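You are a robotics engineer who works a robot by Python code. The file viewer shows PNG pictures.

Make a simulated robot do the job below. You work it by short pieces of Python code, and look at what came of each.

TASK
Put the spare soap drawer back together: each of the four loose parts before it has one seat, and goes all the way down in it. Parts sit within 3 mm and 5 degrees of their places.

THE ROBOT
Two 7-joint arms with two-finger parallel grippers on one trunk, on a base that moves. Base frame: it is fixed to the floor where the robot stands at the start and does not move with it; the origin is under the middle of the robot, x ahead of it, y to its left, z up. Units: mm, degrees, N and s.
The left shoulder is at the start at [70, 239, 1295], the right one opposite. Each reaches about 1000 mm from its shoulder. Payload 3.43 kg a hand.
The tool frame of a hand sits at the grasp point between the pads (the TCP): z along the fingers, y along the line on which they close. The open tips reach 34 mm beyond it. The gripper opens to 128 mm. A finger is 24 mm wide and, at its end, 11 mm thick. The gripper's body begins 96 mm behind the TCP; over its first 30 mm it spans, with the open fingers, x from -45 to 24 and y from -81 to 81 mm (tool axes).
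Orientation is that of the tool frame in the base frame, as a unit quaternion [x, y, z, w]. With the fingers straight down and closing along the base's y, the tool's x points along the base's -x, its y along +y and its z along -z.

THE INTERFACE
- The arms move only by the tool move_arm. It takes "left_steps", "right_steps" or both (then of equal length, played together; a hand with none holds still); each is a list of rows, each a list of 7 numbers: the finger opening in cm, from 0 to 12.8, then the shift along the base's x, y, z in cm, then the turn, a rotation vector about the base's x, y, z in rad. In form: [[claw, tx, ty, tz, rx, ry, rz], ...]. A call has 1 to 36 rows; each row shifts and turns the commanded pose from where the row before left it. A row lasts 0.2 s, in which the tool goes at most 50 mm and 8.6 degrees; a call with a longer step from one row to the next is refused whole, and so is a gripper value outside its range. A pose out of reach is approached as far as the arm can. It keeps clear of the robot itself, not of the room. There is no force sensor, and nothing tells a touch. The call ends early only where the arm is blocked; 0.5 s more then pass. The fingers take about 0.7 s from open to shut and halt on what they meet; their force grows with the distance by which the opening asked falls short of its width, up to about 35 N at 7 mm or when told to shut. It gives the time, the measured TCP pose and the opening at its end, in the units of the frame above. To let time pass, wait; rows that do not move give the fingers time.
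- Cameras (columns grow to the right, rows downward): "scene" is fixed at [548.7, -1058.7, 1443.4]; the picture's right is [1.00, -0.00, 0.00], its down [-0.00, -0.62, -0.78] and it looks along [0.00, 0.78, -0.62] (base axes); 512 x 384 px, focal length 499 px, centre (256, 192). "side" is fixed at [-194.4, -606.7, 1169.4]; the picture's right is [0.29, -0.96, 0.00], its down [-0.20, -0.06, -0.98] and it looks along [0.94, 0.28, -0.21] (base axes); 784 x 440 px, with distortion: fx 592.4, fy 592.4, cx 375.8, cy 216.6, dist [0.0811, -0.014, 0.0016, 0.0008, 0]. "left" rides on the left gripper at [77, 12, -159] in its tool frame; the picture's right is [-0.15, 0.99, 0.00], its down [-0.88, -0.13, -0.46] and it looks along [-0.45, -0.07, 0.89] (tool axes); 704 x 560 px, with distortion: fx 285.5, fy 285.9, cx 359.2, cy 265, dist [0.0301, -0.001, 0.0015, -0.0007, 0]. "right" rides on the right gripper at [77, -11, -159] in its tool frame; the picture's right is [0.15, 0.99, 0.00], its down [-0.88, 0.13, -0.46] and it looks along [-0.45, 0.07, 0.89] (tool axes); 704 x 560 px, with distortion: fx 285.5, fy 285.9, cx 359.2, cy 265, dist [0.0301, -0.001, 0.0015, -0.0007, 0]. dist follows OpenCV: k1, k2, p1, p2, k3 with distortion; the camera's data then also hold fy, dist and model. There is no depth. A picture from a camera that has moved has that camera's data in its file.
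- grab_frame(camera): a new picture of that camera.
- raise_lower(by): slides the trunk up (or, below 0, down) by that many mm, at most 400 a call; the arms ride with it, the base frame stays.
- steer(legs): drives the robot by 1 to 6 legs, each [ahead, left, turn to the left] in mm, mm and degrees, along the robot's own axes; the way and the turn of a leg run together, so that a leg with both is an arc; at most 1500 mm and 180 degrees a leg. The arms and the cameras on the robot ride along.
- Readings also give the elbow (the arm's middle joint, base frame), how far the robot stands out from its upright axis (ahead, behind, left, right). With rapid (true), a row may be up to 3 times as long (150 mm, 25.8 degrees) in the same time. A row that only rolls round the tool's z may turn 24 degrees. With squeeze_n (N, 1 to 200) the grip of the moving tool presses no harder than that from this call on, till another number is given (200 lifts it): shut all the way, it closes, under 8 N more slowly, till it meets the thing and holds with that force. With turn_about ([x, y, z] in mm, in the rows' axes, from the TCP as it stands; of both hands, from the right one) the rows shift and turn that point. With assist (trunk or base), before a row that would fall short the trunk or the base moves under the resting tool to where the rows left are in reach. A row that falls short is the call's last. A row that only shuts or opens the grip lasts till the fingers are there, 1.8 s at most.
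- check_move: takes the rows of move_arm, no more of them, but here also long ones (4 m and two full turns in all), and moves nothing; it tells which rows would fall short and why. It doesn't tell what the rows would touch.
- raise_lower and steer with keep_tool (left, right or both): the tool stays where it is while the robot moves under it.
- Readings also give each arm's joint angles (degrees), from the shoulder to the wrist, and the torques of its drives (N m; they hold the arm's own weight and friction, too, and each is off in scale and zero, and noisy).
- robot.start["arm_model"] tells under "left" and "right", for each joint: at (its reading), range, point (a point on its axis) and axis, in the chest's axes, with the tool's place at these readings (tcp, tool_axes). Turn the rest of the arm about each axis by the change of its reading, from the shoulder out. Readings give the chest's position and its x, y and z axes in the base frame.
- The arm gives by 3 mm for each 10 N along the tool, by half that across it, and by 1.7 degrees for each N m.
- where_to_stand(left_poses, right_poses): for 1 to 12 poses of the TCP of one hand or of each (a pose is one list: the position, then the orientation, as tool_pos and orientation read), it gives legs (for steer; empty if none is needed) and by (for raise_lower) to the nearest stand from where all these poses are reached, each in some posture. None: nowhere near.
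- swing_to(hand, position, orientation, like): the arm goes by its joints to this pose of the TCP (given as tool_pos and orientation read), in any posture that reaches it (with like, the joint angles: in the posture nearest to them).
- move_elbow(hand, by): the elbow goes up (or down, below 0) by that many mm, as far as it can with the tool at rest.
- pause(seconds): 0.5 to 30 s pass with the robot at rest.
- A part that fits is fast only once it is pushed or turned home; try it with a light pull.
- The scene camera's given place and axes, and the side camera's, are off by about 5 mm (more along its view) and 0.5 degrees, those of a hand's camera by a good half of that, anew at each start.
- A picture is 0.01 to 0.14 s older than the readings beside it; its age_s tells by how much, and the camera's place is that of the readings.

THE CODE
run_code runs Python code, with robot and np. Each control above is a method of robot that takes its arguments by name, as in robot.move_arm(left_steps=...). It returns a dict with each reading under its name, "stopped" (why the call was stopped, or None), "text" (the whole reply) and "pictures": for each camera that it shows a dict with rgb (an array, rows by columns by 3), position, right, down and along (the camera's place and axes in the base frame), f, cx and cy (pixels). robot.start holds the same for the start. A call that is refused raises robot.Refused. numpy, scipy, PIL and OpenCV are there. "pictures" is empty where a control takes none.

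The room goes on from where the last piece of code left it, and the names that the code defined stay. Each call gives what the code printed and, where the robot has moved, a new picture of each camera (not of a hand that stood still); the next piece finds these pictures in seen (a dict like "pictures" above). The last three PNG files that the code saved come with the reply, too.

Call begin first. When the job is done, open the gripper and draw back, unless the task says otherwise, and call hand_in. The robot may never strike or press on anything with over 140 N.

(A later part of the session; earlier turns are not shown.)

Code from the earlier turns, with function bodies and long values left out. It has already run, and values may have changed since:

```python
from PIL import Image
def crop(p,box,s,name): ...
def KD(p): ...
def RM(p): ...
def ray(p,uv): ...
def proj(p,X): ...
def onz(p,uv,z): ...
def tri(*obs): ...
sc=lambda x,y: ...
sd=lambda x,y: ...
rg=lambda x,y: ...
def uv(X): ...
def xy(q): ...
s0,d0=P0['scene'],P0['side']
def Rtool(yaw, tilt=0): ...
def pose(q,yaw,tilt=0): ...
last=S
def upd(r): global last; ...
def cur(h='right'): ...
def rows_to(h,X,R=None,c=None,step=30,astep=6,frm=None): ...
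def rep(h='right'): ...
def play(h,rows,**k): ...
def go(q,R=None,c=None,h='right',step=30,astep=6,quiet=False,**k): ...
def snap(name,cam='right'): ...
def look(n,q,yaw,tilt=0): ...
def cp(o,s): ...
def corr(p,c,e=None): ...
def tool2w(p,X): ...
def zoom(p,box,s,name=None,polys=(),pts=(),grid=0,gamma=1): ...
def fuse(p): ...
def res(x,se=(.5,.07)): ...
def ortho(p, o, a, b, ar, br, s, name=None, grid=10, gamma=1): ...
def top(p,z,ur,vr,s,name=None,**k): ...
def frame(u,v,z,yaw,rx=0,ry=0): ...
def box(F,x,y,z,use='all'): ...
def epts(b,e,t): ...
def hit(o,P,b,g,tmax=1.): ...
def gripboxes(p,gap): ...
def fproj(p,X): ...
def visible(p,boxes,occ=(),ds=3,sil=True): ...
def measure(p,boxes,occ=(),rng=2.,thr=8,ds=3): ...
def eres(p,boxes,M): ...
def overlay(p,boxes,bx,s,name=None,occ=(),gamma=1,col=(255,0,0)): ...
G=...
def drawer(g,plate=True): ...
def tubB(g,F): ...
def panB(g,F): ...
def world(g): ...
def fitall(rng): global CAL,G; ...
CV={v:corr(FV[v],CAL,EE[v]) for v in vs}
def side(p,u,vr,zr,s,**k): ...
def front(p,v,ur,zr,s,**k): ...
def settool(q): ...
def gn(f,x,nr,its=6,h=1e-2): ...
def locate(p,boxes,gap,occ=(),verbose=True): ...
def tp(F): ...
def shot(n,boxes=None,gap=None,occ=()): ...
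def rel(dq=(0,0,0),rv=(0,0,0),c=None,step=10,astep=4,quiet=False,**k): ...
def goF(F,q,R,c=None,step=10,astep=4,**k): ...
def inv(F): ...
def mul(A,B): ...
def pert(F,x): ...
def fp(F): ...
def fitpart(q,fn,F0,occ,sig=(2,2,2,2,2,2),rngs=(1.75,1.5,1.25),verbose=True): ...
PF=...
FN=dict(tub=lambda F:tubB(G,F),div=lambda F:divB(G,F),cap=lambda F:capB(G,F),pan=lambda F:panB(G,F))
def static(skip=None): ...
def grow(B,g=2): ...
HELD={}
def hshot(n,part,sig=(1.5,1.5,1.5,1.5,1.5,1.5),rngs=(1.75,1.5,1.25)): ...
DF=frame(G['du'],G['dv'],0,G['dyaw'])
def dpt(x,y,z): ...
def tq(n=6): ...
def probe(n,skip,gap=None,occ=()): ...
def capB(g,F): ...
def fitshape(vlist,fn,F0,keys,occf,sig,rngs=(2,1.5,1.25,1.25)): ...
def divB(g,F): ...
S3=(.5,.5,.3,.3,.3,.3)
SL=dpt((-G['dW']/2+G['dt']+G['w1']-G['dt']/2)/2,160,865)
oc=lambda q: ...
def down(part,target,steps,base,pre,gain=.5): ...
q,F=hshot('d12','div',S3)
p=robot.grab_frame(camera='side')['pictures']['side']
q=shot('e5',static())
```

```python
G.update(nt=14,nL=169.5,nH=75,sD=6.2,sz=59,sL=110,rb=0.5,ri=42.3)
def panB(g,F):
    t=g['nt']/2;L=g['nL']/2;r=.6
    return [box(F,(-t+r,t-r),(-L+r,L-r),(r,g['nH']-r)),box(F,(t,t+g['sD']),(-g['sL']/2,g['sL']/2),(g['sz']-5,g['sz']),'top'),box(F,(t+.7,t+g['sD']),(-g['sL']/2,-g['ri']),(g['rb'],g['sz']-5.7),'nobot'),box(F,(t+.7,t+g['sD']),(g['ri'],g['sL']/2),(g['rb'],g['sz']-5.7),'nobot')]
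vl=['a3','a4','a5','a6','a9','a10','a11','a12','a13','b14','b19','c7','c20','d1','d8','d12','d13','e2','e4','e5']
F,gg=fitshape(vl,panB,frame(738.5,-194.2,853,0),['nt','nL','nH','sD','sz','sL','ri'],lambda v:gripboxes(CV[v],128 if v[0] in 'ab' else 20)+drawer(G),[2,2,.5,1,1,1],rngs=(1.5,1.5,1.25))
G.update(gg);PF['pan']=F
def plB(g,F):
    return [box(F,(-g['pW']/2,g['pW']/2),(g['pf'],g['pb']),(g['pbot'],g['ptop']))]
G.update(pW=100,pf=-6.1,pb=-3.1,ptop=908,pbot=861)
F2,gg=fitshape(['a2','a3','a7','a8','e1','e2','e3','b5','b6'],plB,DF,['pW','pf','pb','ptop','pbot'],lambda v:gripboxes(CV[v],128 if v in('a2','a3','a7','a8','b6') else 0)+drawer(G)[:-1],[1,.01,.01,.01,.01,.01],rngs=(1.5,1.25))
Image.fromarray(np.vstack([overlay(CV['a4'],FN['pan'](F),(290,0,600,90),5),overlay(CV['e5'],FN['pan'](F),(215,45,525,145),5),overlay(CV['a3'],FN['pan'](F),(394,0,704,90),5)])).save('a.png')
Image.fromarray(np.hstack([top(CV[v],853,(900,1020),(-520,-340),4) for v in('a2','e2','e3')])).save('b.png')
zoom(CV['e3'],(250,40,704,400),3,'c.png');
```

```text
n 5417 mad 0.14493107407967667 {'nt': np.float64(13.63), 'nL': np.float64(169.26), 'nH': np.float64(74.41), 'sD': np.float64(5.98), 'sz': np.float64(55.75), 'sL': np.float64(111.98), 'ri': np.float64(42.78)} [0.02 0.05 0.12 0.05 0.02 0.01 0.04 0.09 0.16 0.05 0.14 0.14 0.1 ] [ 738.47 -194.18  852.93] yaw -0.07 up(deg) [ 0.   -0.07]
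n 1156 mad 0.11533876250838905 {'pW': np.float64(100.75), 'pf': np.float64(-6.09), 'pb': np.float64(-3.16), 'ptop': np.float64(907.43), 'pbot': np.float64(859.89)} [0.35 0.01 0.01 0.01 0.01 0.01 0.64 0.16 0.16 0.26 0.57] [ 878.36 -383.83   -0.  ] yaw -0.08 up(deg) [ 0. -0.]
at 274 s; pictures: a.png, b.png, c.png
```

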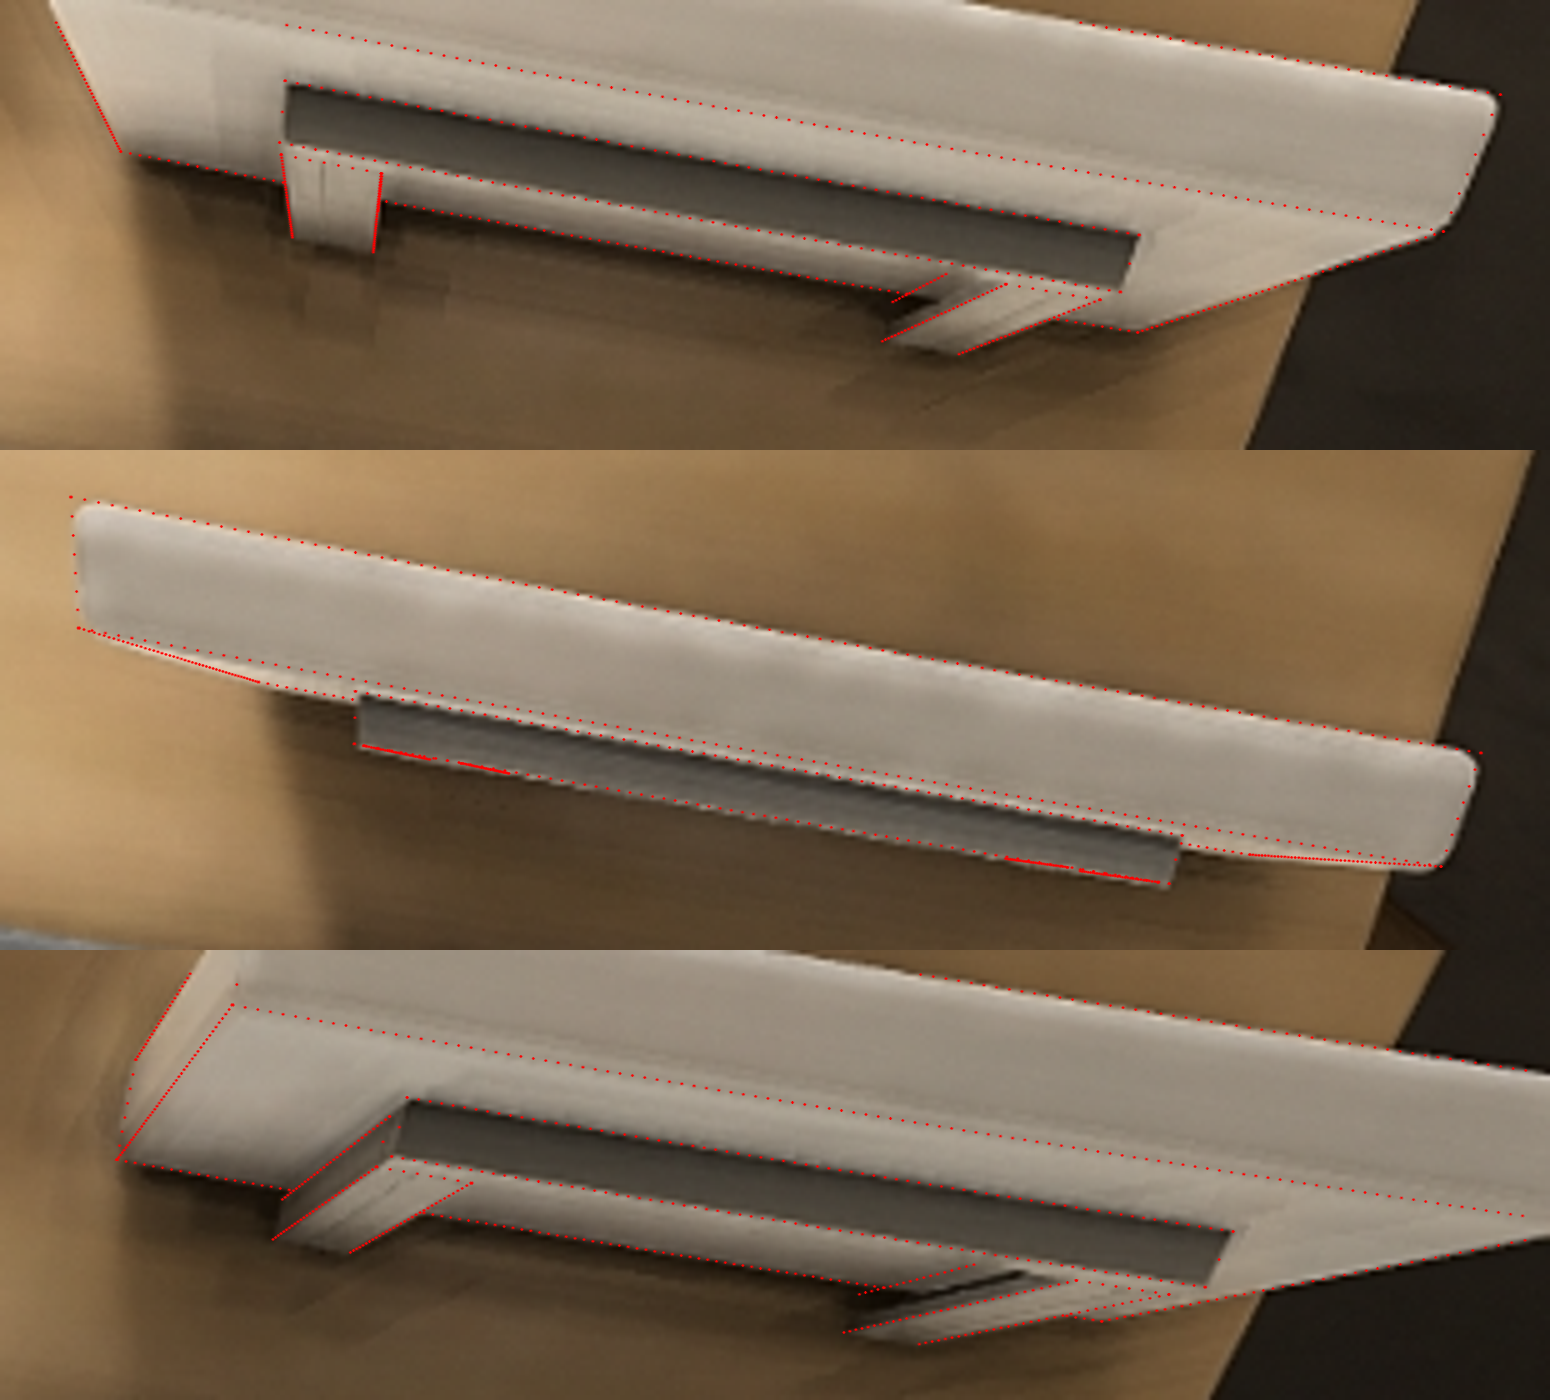

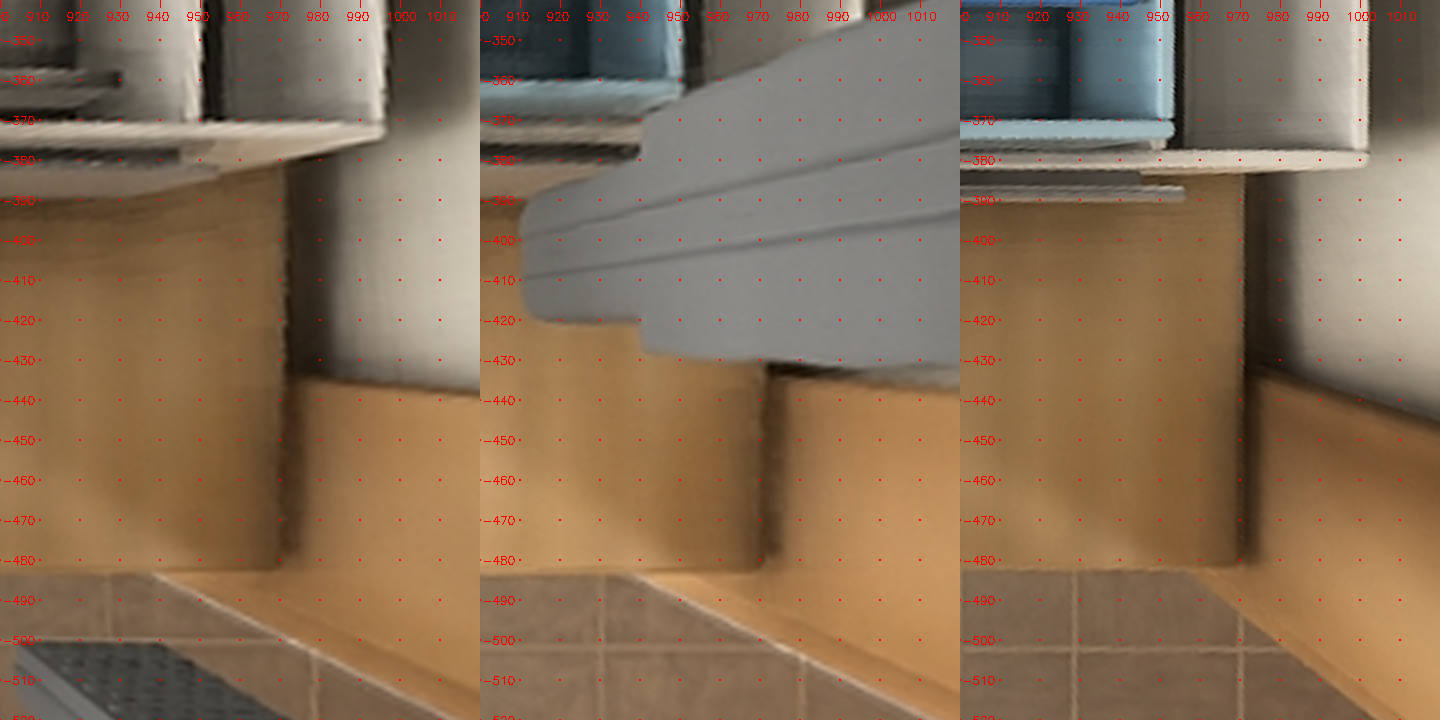

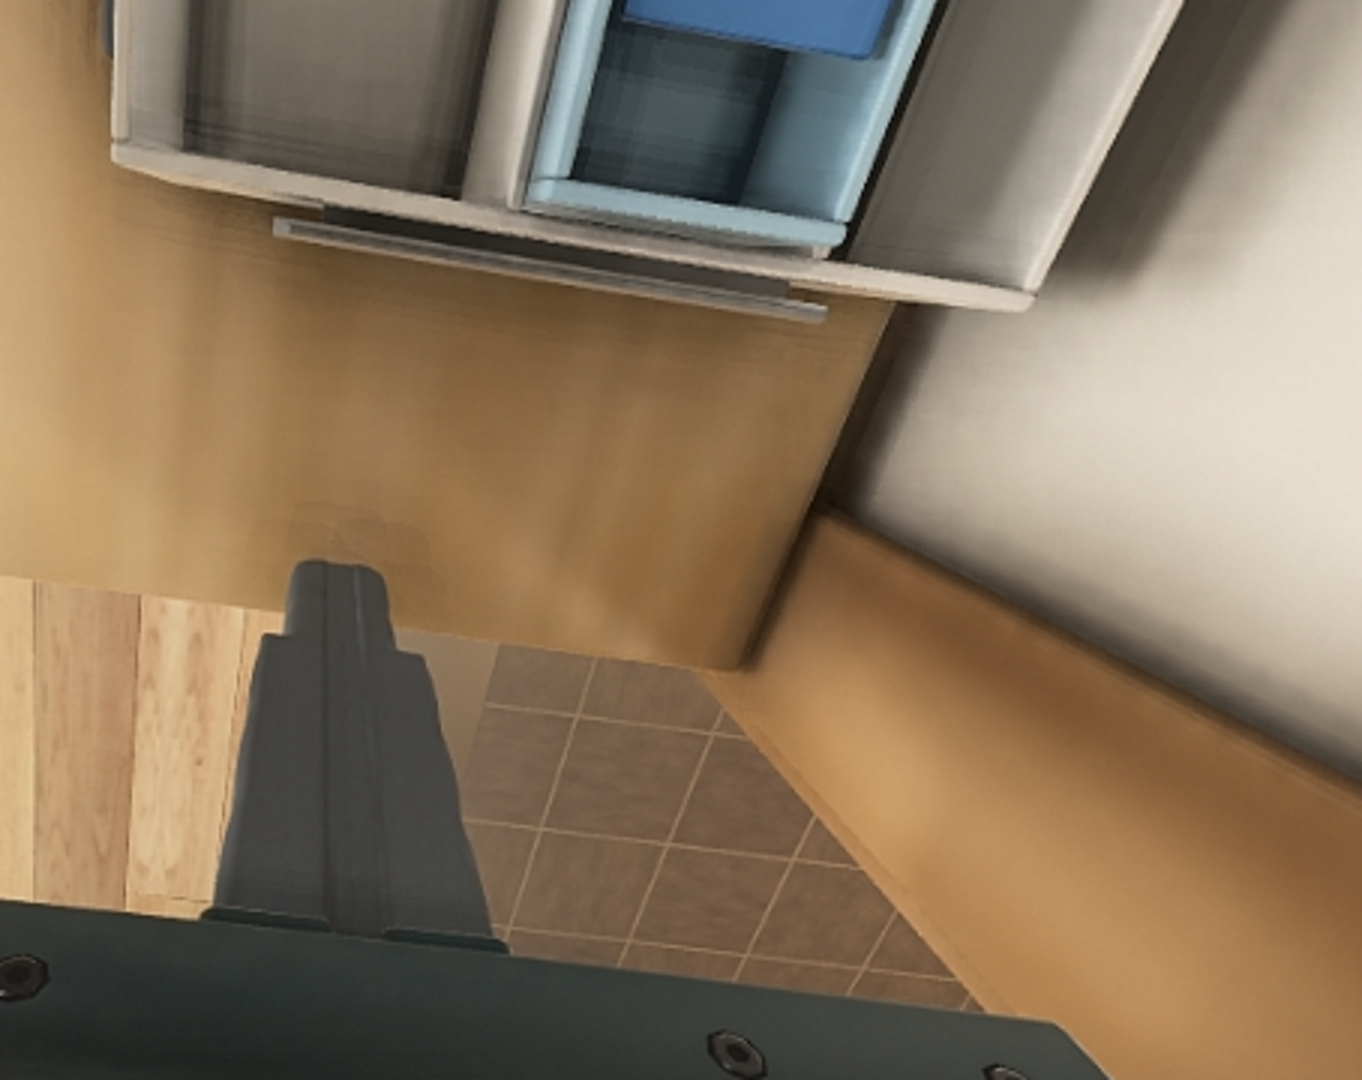

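```python
G.update(pW=100,pf=-6.09,pb=-3.16,ptop=910,pbot=860)
go([800,-194,985],Rtool(-10),step=10)
go([738.2,-194.2,985],Rtool(-90),step=12,astep=5,c=4.0)
q=shot('f1',static())
goF(q['tool'],[738.2,-194.2,944],Rtool(-90),step=6,c=3.4)
q=shot('f2',static())
F=fitpart(q,FN['pan'],PF['pan'],gripboxes(q,34),sig=(1,1,.3,.1,.1,.5))
e=np.array([738.2,-194.2,943.5])-uv(q['tool'][0]);print(e)
rel(e*[.8,0,1],quiet=True)
rel(c=0)
q=shot('f3',static('pan'),occ=grow(FN['pan'](PF['pan']),3))
F=fitpart(q,FN['pan'],PF['pan'],gripboxes(q,13),sig=(1,1,.3,.1,.5,.7));HELD['pan']=mul(inv(q['tool']),F);print(HELD['pan'][0])
rel([0,0,8],step=2)
S4=(.7,.7,.5,.5,.5,.5)
q,F=hshot('f4','pan',S4)
overlay(q,FN['pan'](F),(290,60,470,340),5,'a.png',occ=gripboxes(q,13),gamma=1);
```

```text
right uvz [ 799.3  -191.73  985.3 ] rv(uvz) [ 0.04 -0.23 -9.7 ] gap 0.0 stopped None t 275.2
   j [78.4, 60.0, -67.0, 114.7, -90.1, 103.9, -97.8] tq [18.38, 2.76, 9.27, 1.7, 0.12, 0.16, 0.16] elb [ 667.25 -497.28 1139.6 ]
right uvz [ 739.63 -196.2   986.7 ] rv(uvz) [ -0.17   0.23 -90.32] gap 40.1 stopped None t 279.5
   j [79.4, 63.4, -68.2, 125.7, -86.6, 102.7, -9.1] tq [16.39, 3.38, 8.66, 0.29, 0.07, 0.12, 0.13] elb [ 650.73 -515.09 1145.3 ]
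loc n 477 mad 0.17 e [-0.25  0.96  0.49 -0.01  0.09 -0.06] | tool [ 739.67 -197.11  985.25] yaw -90.10 zdir(deg) [-0.17  0.02]
right uvz [ 739.49 -194.56  944.7 ] rv(uvz) [  0.27  -0.08 -90.06] gap 34.1 stopped None t 281.9
   j [74.8, 63.7, -69.9, 126.6, -91.8, 98.9, -9.4] tq [15.79, 4.32, 8.33, 1.84, -0.02, 0.02, 0.2] elb [ 648.72 -520.95 1130.1 ]
loc n 426 mad 0.13 e [-0.51 -0.1  -0.46 -0.02 -0.04  0.02] | tool [ 737.91 -194.15  943.68] yaw -90.11 zdir(deg) [0.09 0.14]
part n 358 mad 0.2 dx [-0.1  -0.02  0.07 -0.03  0.12 -0.03] sd [0.08 0.13 0.29 0.09 0.07 0.07] 
     [ 738.36 -194.19  853.  ] yaw -0.10 up(deg) [ 0.12 -0.04]
[ 0.29 -0.05 -0.18]
right uvz [ 738.33 -192.41  943.6 ] rv(uvz) [  0.13   0.02 -90.06] gap 12.7 stopped None t 283.3
   j [74.8, 63.6, -69.9, 126.5, -91.8, 98.9, -9.3] tq [16.2, 5.02, 8.51, 1.34, 0.08, 0.01, 0.16] elb [ 644.38 -520.33 1129.  ]
loc n 265 mad 0.09 e [-0.09 -0.85 -0.09  0.02 -0.05  0.04] | tool [ 738.03 -194.06  943.74] yaw -90.12 zdir(deg) [-0.01  0.1 ]
part n 218 mad 0.15 dx [ 0.03 -0.24 -0.02 -0.04  0.18  0.09] sd [0.15 0.13 0.29 0.1  0.12 0.11] 
     [ 738.5  -194.42  852.9 ] yaw 0.02 up(deg) [ 0.19 -0.04]
[-0.51  0.49 90.83]
right uvz [ 738.73 -194.5   951.5 ] rv(uvz) [  0.13   0.02 -90.06] gap 12.7 stopped None t 285.2
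   j [75.5, 63.6, -69.4, 126.5, -90.9, 99.7, -9.2] tq [16.85, 3.4, 9.14, 1.77, 0.14, 0.18, 0.21] elb [ 645.79 -518.26 1131.5 ]
loc n 277 mad 0.09 e [-0.42 -0.07 -0.51 -0.03 -0.07  0.02] | tool [ 737.74 -194.15  951.35] yaw -90.13 zdir(deg) [-0.01  0.11]
part n 209 mad 0.11 dx [-0.06 -0.2  -0.09 -0.34  0.07 -0.08] sd [0.15 0.2  0.46 0.26 0.12 0.11] 
     [ 738.15 -194.68  860.43] yaw -0.06 up(deg) [0.25 0.29]
    in tool [-0.71  0.43 90.92]
at 286 s; pictures: scene, right, side, a.png
```

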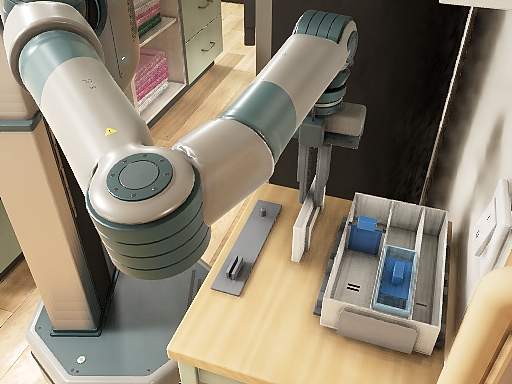

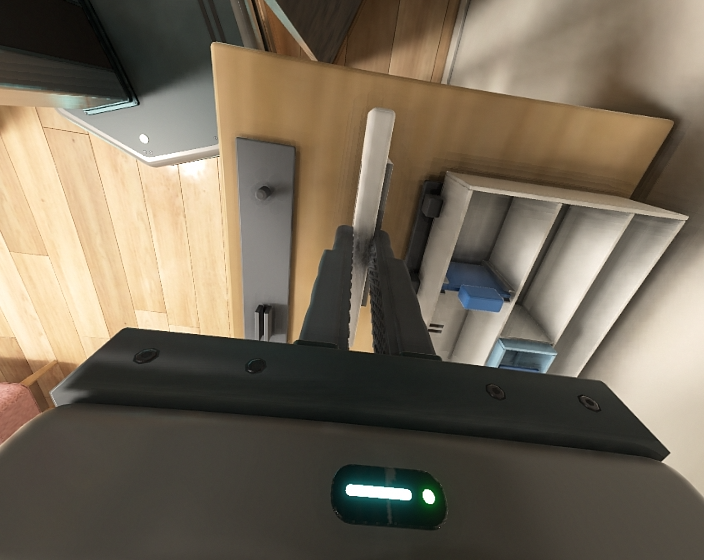

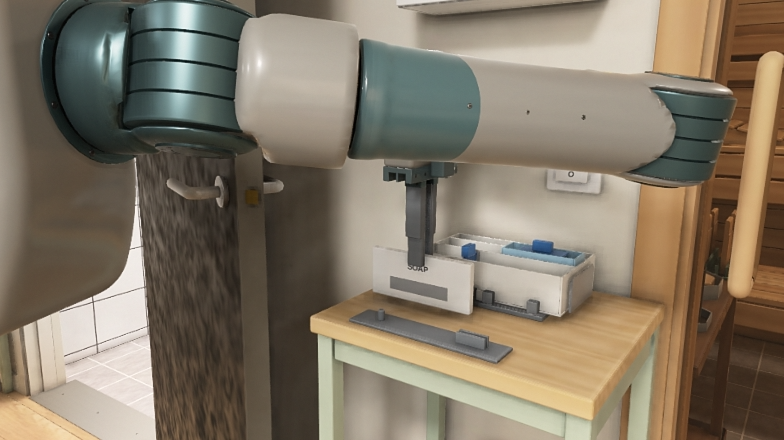

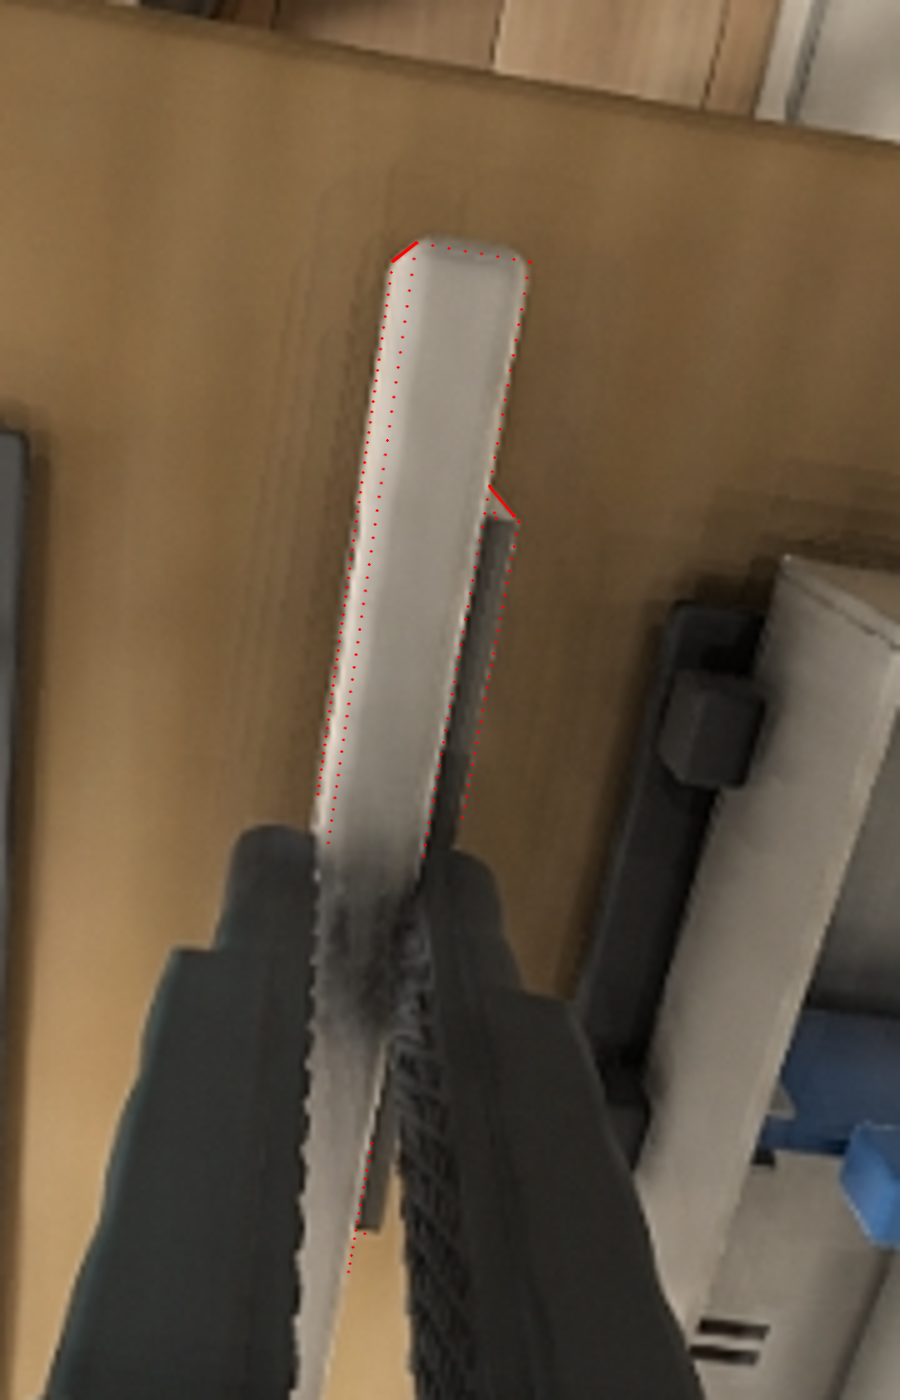

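```python
H0=HELD['pan']
goF(q['tool'],[730,-330,956],Rtool(-90),step=8)
q,F=hshot('f5','pan',S4); assert last['right_finger_gap']>11
goF(q['tool'],[730,-420,956],Rtool(-75),step=8,astep=2)
goF(cur(),[745,-420,956],Rtool(-30),step=8,astep=2.5)
q,F=hshot('f6','pan',S4); assert last['right_finger_gap']>11
goF(q['tool'],[790,-422,956],Rtool(0),step=6,astep=2.5)
q,F=hshot('f7','pan',S4)
Image.fromarray(np.hstack([zoom(CV[v],(355,95,410,175),7) for v in('f3','f4','f5','f7')])).save('a.png')
```

```text
right uvz [ 730.95 -330.77  957.  ] rv(uvz) [  0.23   0.17 -90.06] gap 12.7 stopped None t 289.7
   j [71.5, 83.4, -66.6, 126.1, -88.8, 95.1, -28.5] tq [9.92, 6.97, 8.95, 1.31, 0.07, 0.08, 0.24] elb [ 535.69 -609.75 1162.2 ]
loc n 368 mad 0.16 e [-0.03 -0.25 -0.59  0.   -0.09 -0.  ] | tool [ 729.74 -331.24  957.09] yaw -90.14 zdir(deg) [-0.03  0.13]
part n 213 mad 0.18 dx [-0.08 -0.02 -0.12 -0.08  0.03 -0.09] sd [0.16 0.2  0.46 0.27 0.13 0.12] 
     [ 730.02 -331.77  866.05] yaw -0.16 up(deg) [0.3  0.35]
    in tool [-0.73  0.34 91.04]
right uvz [ 730.63 -419.98  955.5 ] rv(uvz) [ -0.1   -0.14 -75.15] gap 12.7 stopped None t 293.4
   j [68.6, 93.7, -66.8, 121.1, -88.1, 90.9, -58.3] tq [7.09, 8.07, 8.5, 0.79, 0.04, 0.12, 0.16] elb [ 469.74 -642.48 1185.5 ]
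right uvz [ 743.77 -418.23  955.7 ] rv(uvz) [  0.08   0.25 -30.03] gap 12.7 stopped None t 297.6
   j [67.1, 92.1, -64.8, 118.8, -88.1, 91.6, -104.2] tq [7.38, 8.54, 9.74, 0.63, -0.06, 0.09, 0.14] elb [ 483.63 -635.82 1184.1 ]
loc n 256 mad 0.19 e [-0.72 -0.4   0.32  0.04 -0.08 -0.06] | tool [ 743.15 -418.98  955.91] yaw -29.89 zdir(deg) [-0.17 -0.01]
part n 208 mad 0.19 dx [-0.05  0.04 -0.06  0.01  0.07  0.08] sd [0.19 0.2  0.47 0.21 0.22 0.12] 
     [ 743.64 -419.02  864.81] yaw 60.17 up(deg) [-0.05  0.47]
    in tool [-0.67  0.35 91.1 ]
right uvz [ 789.87 -421.05  955.9 ] rv(uvz) [0.34 0.06 0.26] gap 12.7 stopped None t 301.1
   j [66.9, 86.9, -62.9, 110.2, -89.6, 93.7, -138.2] tq [9.87, 9.0, 9.34, 1.07, -0.01, 0.2, 0.2] elb [ 513.29 -620.28 1169.3 ]
loc n 170 mad 0.17 e [ 0.22 -0.24 -0.96  0.01  0.06  0.04] | tool [ 790.7  -420.75  955.32] yaw 0.23 zdir(deg) [0.04 0.39]
part n 207 mad 0.19 dx [-0.05  0.1  -0.1   0.14  0.06  0.04] sd [0.22 0.17 0.48 0.14 0.28 0.13] 
     [ 791.38 -419.68  864.12] yaw 90.33 up(deg) [-0.4  -0.24]
    in tool [-0.63  0.45 91.2 ]
at 302 s; pictures: scene, right, side, a.png
```

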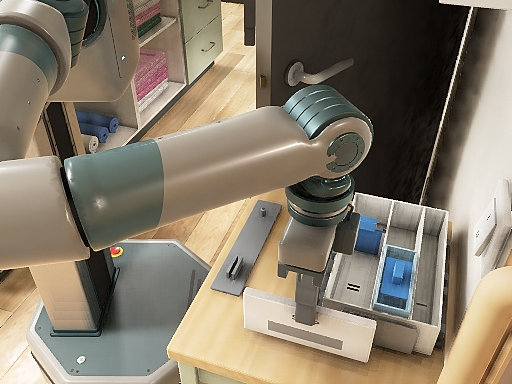

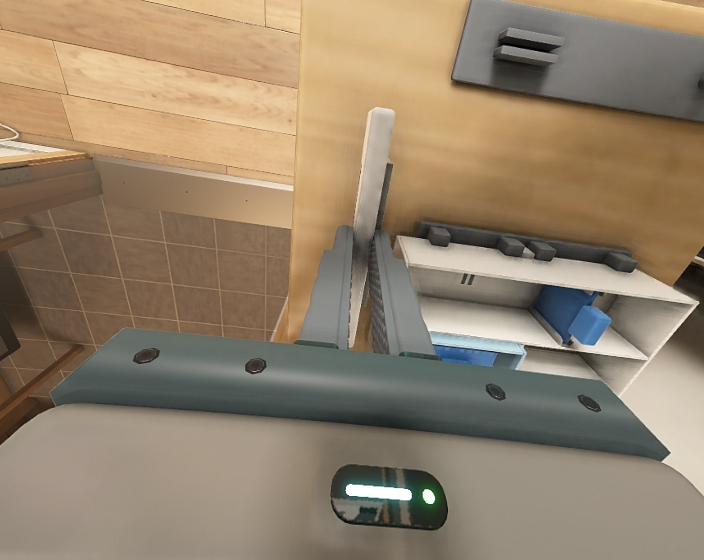

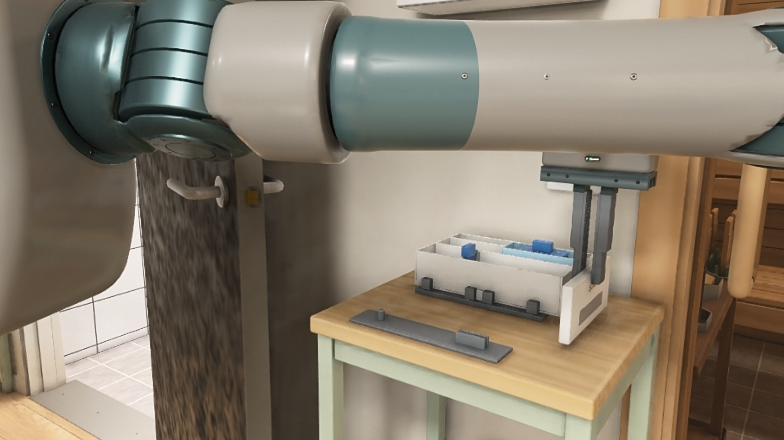

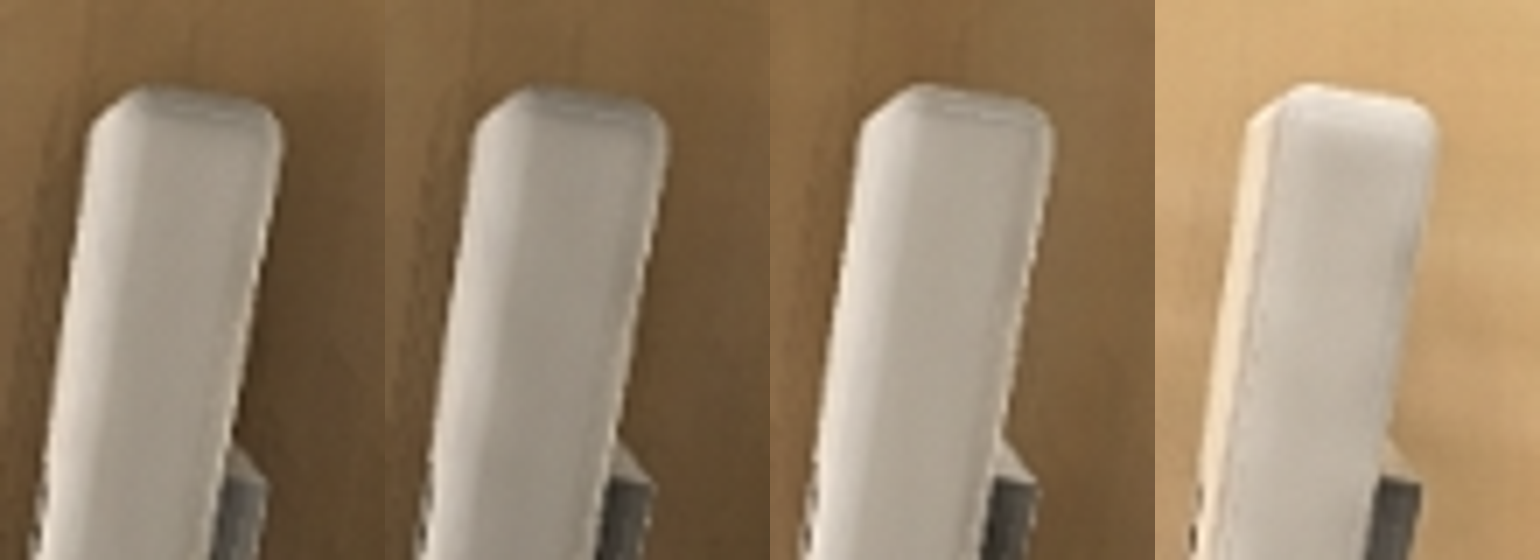

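```python
HELD['pan']=(np.array([-.4,.45,90.85]),inv(CV['f3']['tool'])[1]@frame(0,0,0,-0.05,0,0.08)[1])
def pshot(n,fit=True):
    q=shot(n,static('pan'),occ=lambda q:grow(FN['pan'](mul(q['tool'],HELD['pan']))))
    F=mul(q['tool'],HELD['pan']);print('  held',*fp(F))
    if fit: fitpart(q,FN['pan'],F,gripboxes(q,13)+static('pan'),(.7,.7,.3,.3,.3,.5))
    return q,F
SEAT=dpt(0,-13.42,860);print(SEAT)
goF(q['tool'],[850,-420,960],Rtool(0),step=8)
go([860,-412,1010],Rtool(0),step=8)
go([877.6,-402,1009],Rtool(0),step=5)
q,F=pshot('f8')
overlay(q,FN['pan'](F)+drawer(G),(310,70,470,340),5,'a.png',occ=gripboxes(q,13));
p=robot.grab_frame(camera='side')['pictures']['side'];crop(p,(530,190,650,330),7,'b.png')
```

```text
[ 877.92 -397.25  860.  ]
right uvz [ 849.26 -421.64  961.3 ] rv(uvz) [-0.11 -0.02  0.26] gap 12.7 stopped None t 303.7
   j [70.8, 79.8, -64.6, 99.0, -92.4, 96.7, -143.0] tq [13.89, 7.35, 10.34, 1.37, -0.03, 0.15, 0.16] elb [ 558.2  -597.08 1162.5 ]
right uvz [ 860.34 -411.08 1010.  ] rv(uvz) [ 0.   0.  -0.1] gap 12.7 stopped None t 305.5
   j [75.6, 76.8, -61.7, 96.4, -91.8, 104.4, -142.2] tq [15.27, 5.58, 9.81, 2.19, 0.03, 0.22, 0.2] elb [ 578.71 -583.19 1167.9 ]
right uvz [ 877.62 -401.36 1008.8 ] rv(uvz) [-0.02  0.11 -0.1 ] gap 12.7 stopped None t 306.8
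   j [76.7, 74.2, -62.9, 93.4, -92.8, 104.4, -142.8] tq [15.97, 5.12, 9.51, 2.0, -0.08, 0.04, 0.16] elb [ 594.47 -573.04 1164.5 ]
loc n 435 mad 0.13 e [-0.08 -0.91 -0.1   0.09 -0.02 -0.  ] | tool [ 877.94 -402.13 1008.88] yaw -0.23 zdir(deg) [-0.04 -0.06]
  held [ 878.28 -401.77  918.03] yaw 89.84 up(deg) [-0.06  0.12]
part n 211 mad 0.16 dx [-0.02  0.2  -0.02  0.05 -0.02  0.04] sd [0.19 0.15 0.29 0.12 0.22 0.12] 
     [ 878.26 -401.57  918.01] yaw 89.88 up(deg) [-0.08  0.07]
at 307 s; pictures: scene, right, side, a.png, b.png
```

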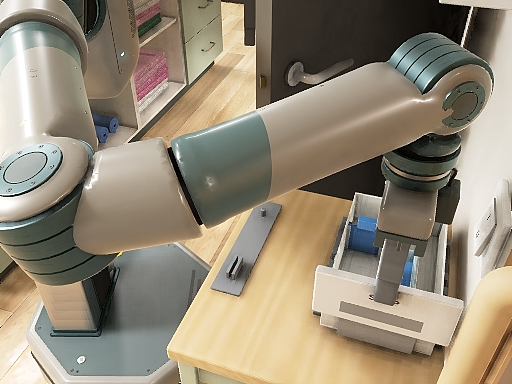

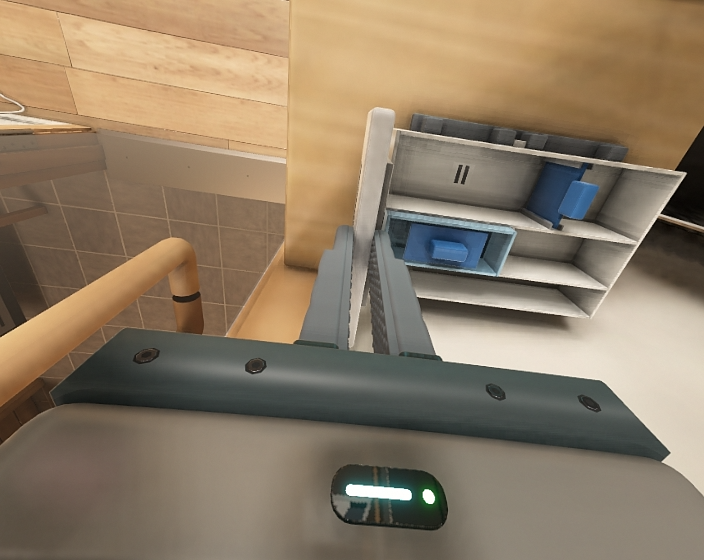

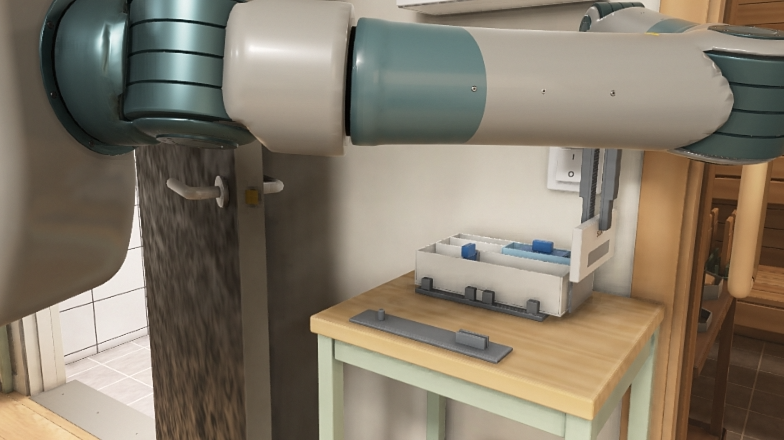

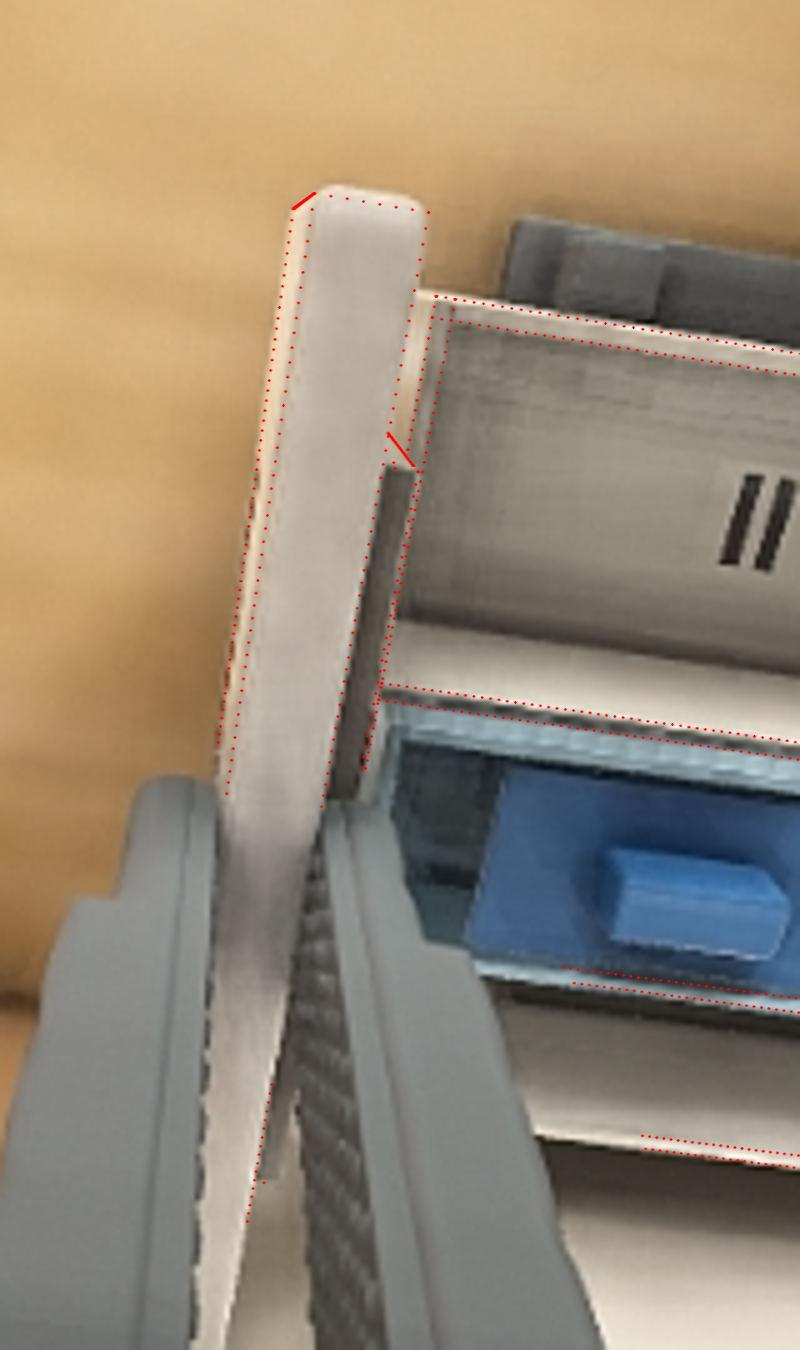

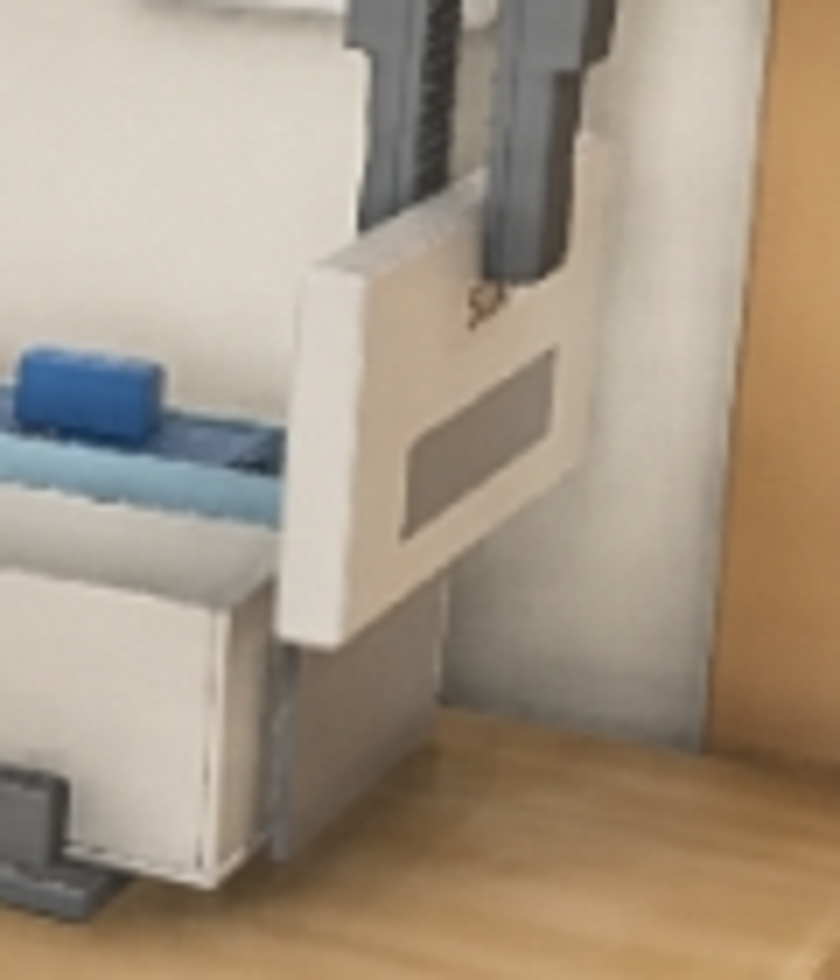

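```python
rel([-.3,2.5,-3.5],[0,0,.06],step=1.5)
q,F=pshot('f9')
for i in range(3):
    e=SEAT-uv(F[0])-[0,.1,0]
    if abs(e[1])<.3 and abs(e[0])<.7: break
    rel([e[0]*.8,e[1]*.8,0],step=1)
    q,F=pshot('f10_%d'%i)
print(tq(3))
overlay(q,FN['pan'](F)+drawer(G),(310,70,470,340),5,'a.png',occ=gripboxes(q,13));
```

```text
right uvz [ 877.9  -399.68 1004.7 ] rv(uvz) [ 0.    0.   -0.21] gap 12.7 stopped None t 308.2
   j [76.4, 74.2, -63.0, 93.8, -92.9, 103.9, -142.4] tq [15.04, 4.75, 9.46, 2.25, 0.0, 0.11, 0.26] elb [ 592.68 -570.9  1164.  ]
loc n 429 mad 0.15 e [-0.41 -0.45  0.36  0.02 -0.01 -0.  ] | tool [ 877.44 -399.64 1005.4 ] yaw -0.22 zdir(deg) [-0.1  -0.07]
  held [ 877.68 -399.29  914.55] yaw 89.86 up(deg) [0.   0.13]
part n 211 mad 0.18 dx [ 0.02  0.08 -0.02 -0.01 -0.05 -0.02] sd [0.18 0.16 0.29 0.13 0.22 0.12] 
     [ 877.7  -399.21  914.52] yaw 89.84 up(deg) [-0.05  0.14]
right uvz [ 877.92 -398.83 1005.5 ] rv(uvz) [-0.02  0.11 -0.1 ] gap 12.7 stopped None t 309.5
   j [76.4, 74.0, -63.0, 93.8, -92.9, 104.0, -142.3] tq [16.31, 5.13, 9.56, 1.62, -0.04, 0.19, 0.13] elb [ 592.04 -573.66 1162.2 ]
loc n 425 mad 0.14 e [ 0.06 -0.17  0.46  0.01  0.01  0.02] | tool [ 878.15 -398.41 1005.5 ] yaw -0.19 zdir(deg) [-0.07 -0.01]
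  held [ 878.44 -397.99  914.65] yaw 89.88 up(deg) [-0.03  0.08]
part n 204 mad 0.18 dx [ 0.09  0.06 -0.   -0.03 -0.07  0.03] sd [0.18 0.16 0.29 0.12 0.22 0.11] 
     [ 878.53 -397.93  914.65] yaw 89.91 up(deg) [-0.1   0.11]
right uvz [ 877.87 -396.52 1005.1 ] rv(uvz) [ 0.   0.  -0.1] gap 12.7 stopped None t 310.5
   j [76.4, 74.0, -63.0, 94.1, -92.9, 104.0, -142.0] tq [15.43, 5.52, 9.74, 2.1, 0.16, 0.2, 0.26] elb [ 594.66 -573.29 1162.8 ]
loc n 419 mad 0.14 e [-0.58 -0.55  0.35  0.04 -0.03  0.  ] | tool [ 876.99 -397.71 1005.76] yaw -0.21 zdir(deg) [-0.1  -0.02]
  held [ 877.24 -397.3   914.91] yaw 89.87 up(deg) [-0.    0.09]
part n 210 mad 0.16 dx [ 0.07  0.07 -0.02 -0.01 -0.05  0.01] sd [0.18 0.16 0.29 0.13 0.22 0.11] 
     [ 877.31 -397.23  914.89] yaw 89.88 up(deg) [-0.06  0.1 ]
[15.66  5.25  9.6   1.9  -0.    0.13  0.17]
at 313 s; pictures: scene, right, side, a.png
```

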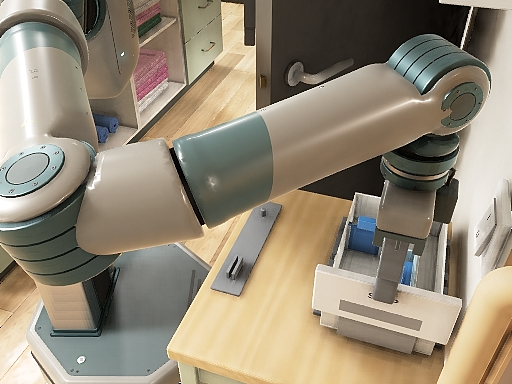

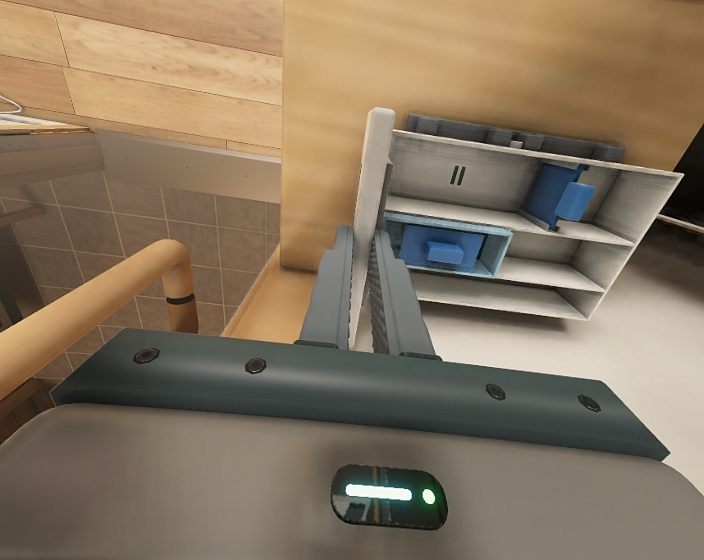

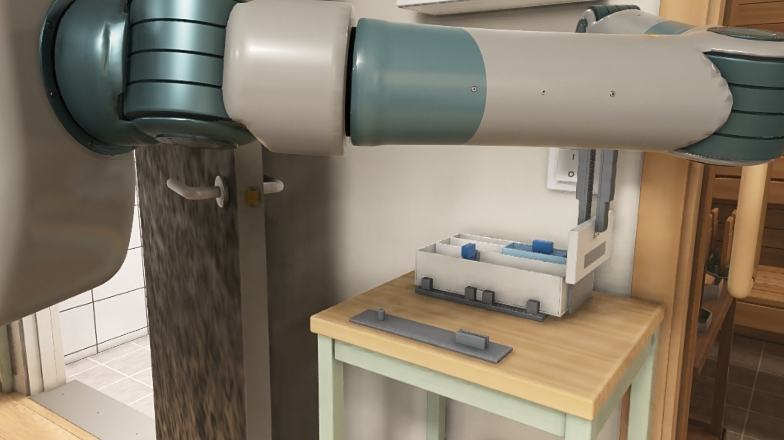

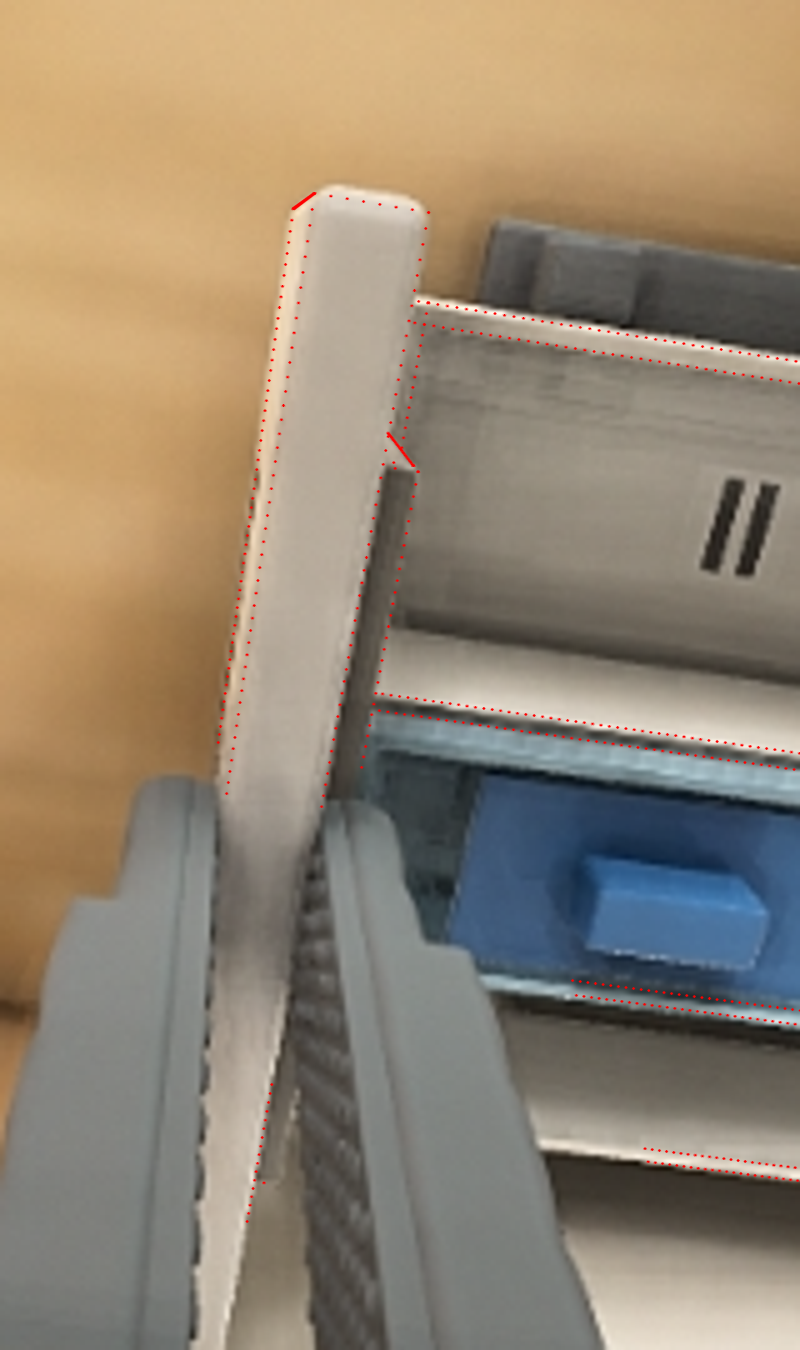

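```python
rel([.4,0,-2],step=1,quiet=True)
q=down('pan',SEAT,[2,2,2,3,4],15.7+0.8,'g')
q,F=pshot('f11')
p=robot.grab_frame(camera='side')['pictures']['side'];crop(p,(530,190,650,330),7,'b.png')
```

```text
2 part [ 877.6  -397.43  909.87] yaw 89.86 up(deg) [-0.06  0.09] tq [15.46  5.62  9.58  1.9   0.09  0.11  0.2 ]
2 part [ 877.74 -397.48  908.17] yaw 89.87 up(deg) [0.02 0.09] tq [15.66  5.98  9.55  2.06  0.07  0.08  0.19]
2 part [ 877.81 -397.33  906.31] yaw 89.85 up(deg) [-0.05  0.09] tq [15.85  5.99  9.71  2.07  0.08  0.13  0.18]
3 part [ 877.63 -397.15  903.38] yaw 89.90 up(deg) [-0.03  0.15] tq [15.59  5.93  9.75  2.18  0.14  0.    0.2 ]
4 part [ 877.87 -397.11  899.67] yaw 89.88 up(deg) [-0.04  0.11] tq [15.54  6.33  9.79  1.91  0.08  0.1   0.19]
loc n 417 mad 0.13 e [-0.18 -0.38 -0.02  0.05 -0.03 -0.03] | tool [ 877.55 -397.49  990.53] yaw -0.20 zdir(deg) [-0.06 -0.04]
  held [ 877.87 -397.11  899.68] yaw 89.88 up(deg) [-0.04  0.11]
part n 209 mad 0.18 dx [ 0.03  0.01  0.01 -0.08 -0.02  0.01] sd [0.18 0.16 0.3  0.13 0.21 0.11] 
     [ 877.9  -397.1   899.69] yaw 89.89 up(deg) [-0.06  0.18]
at 326 s; pictures: scene, right, side, b.png
```

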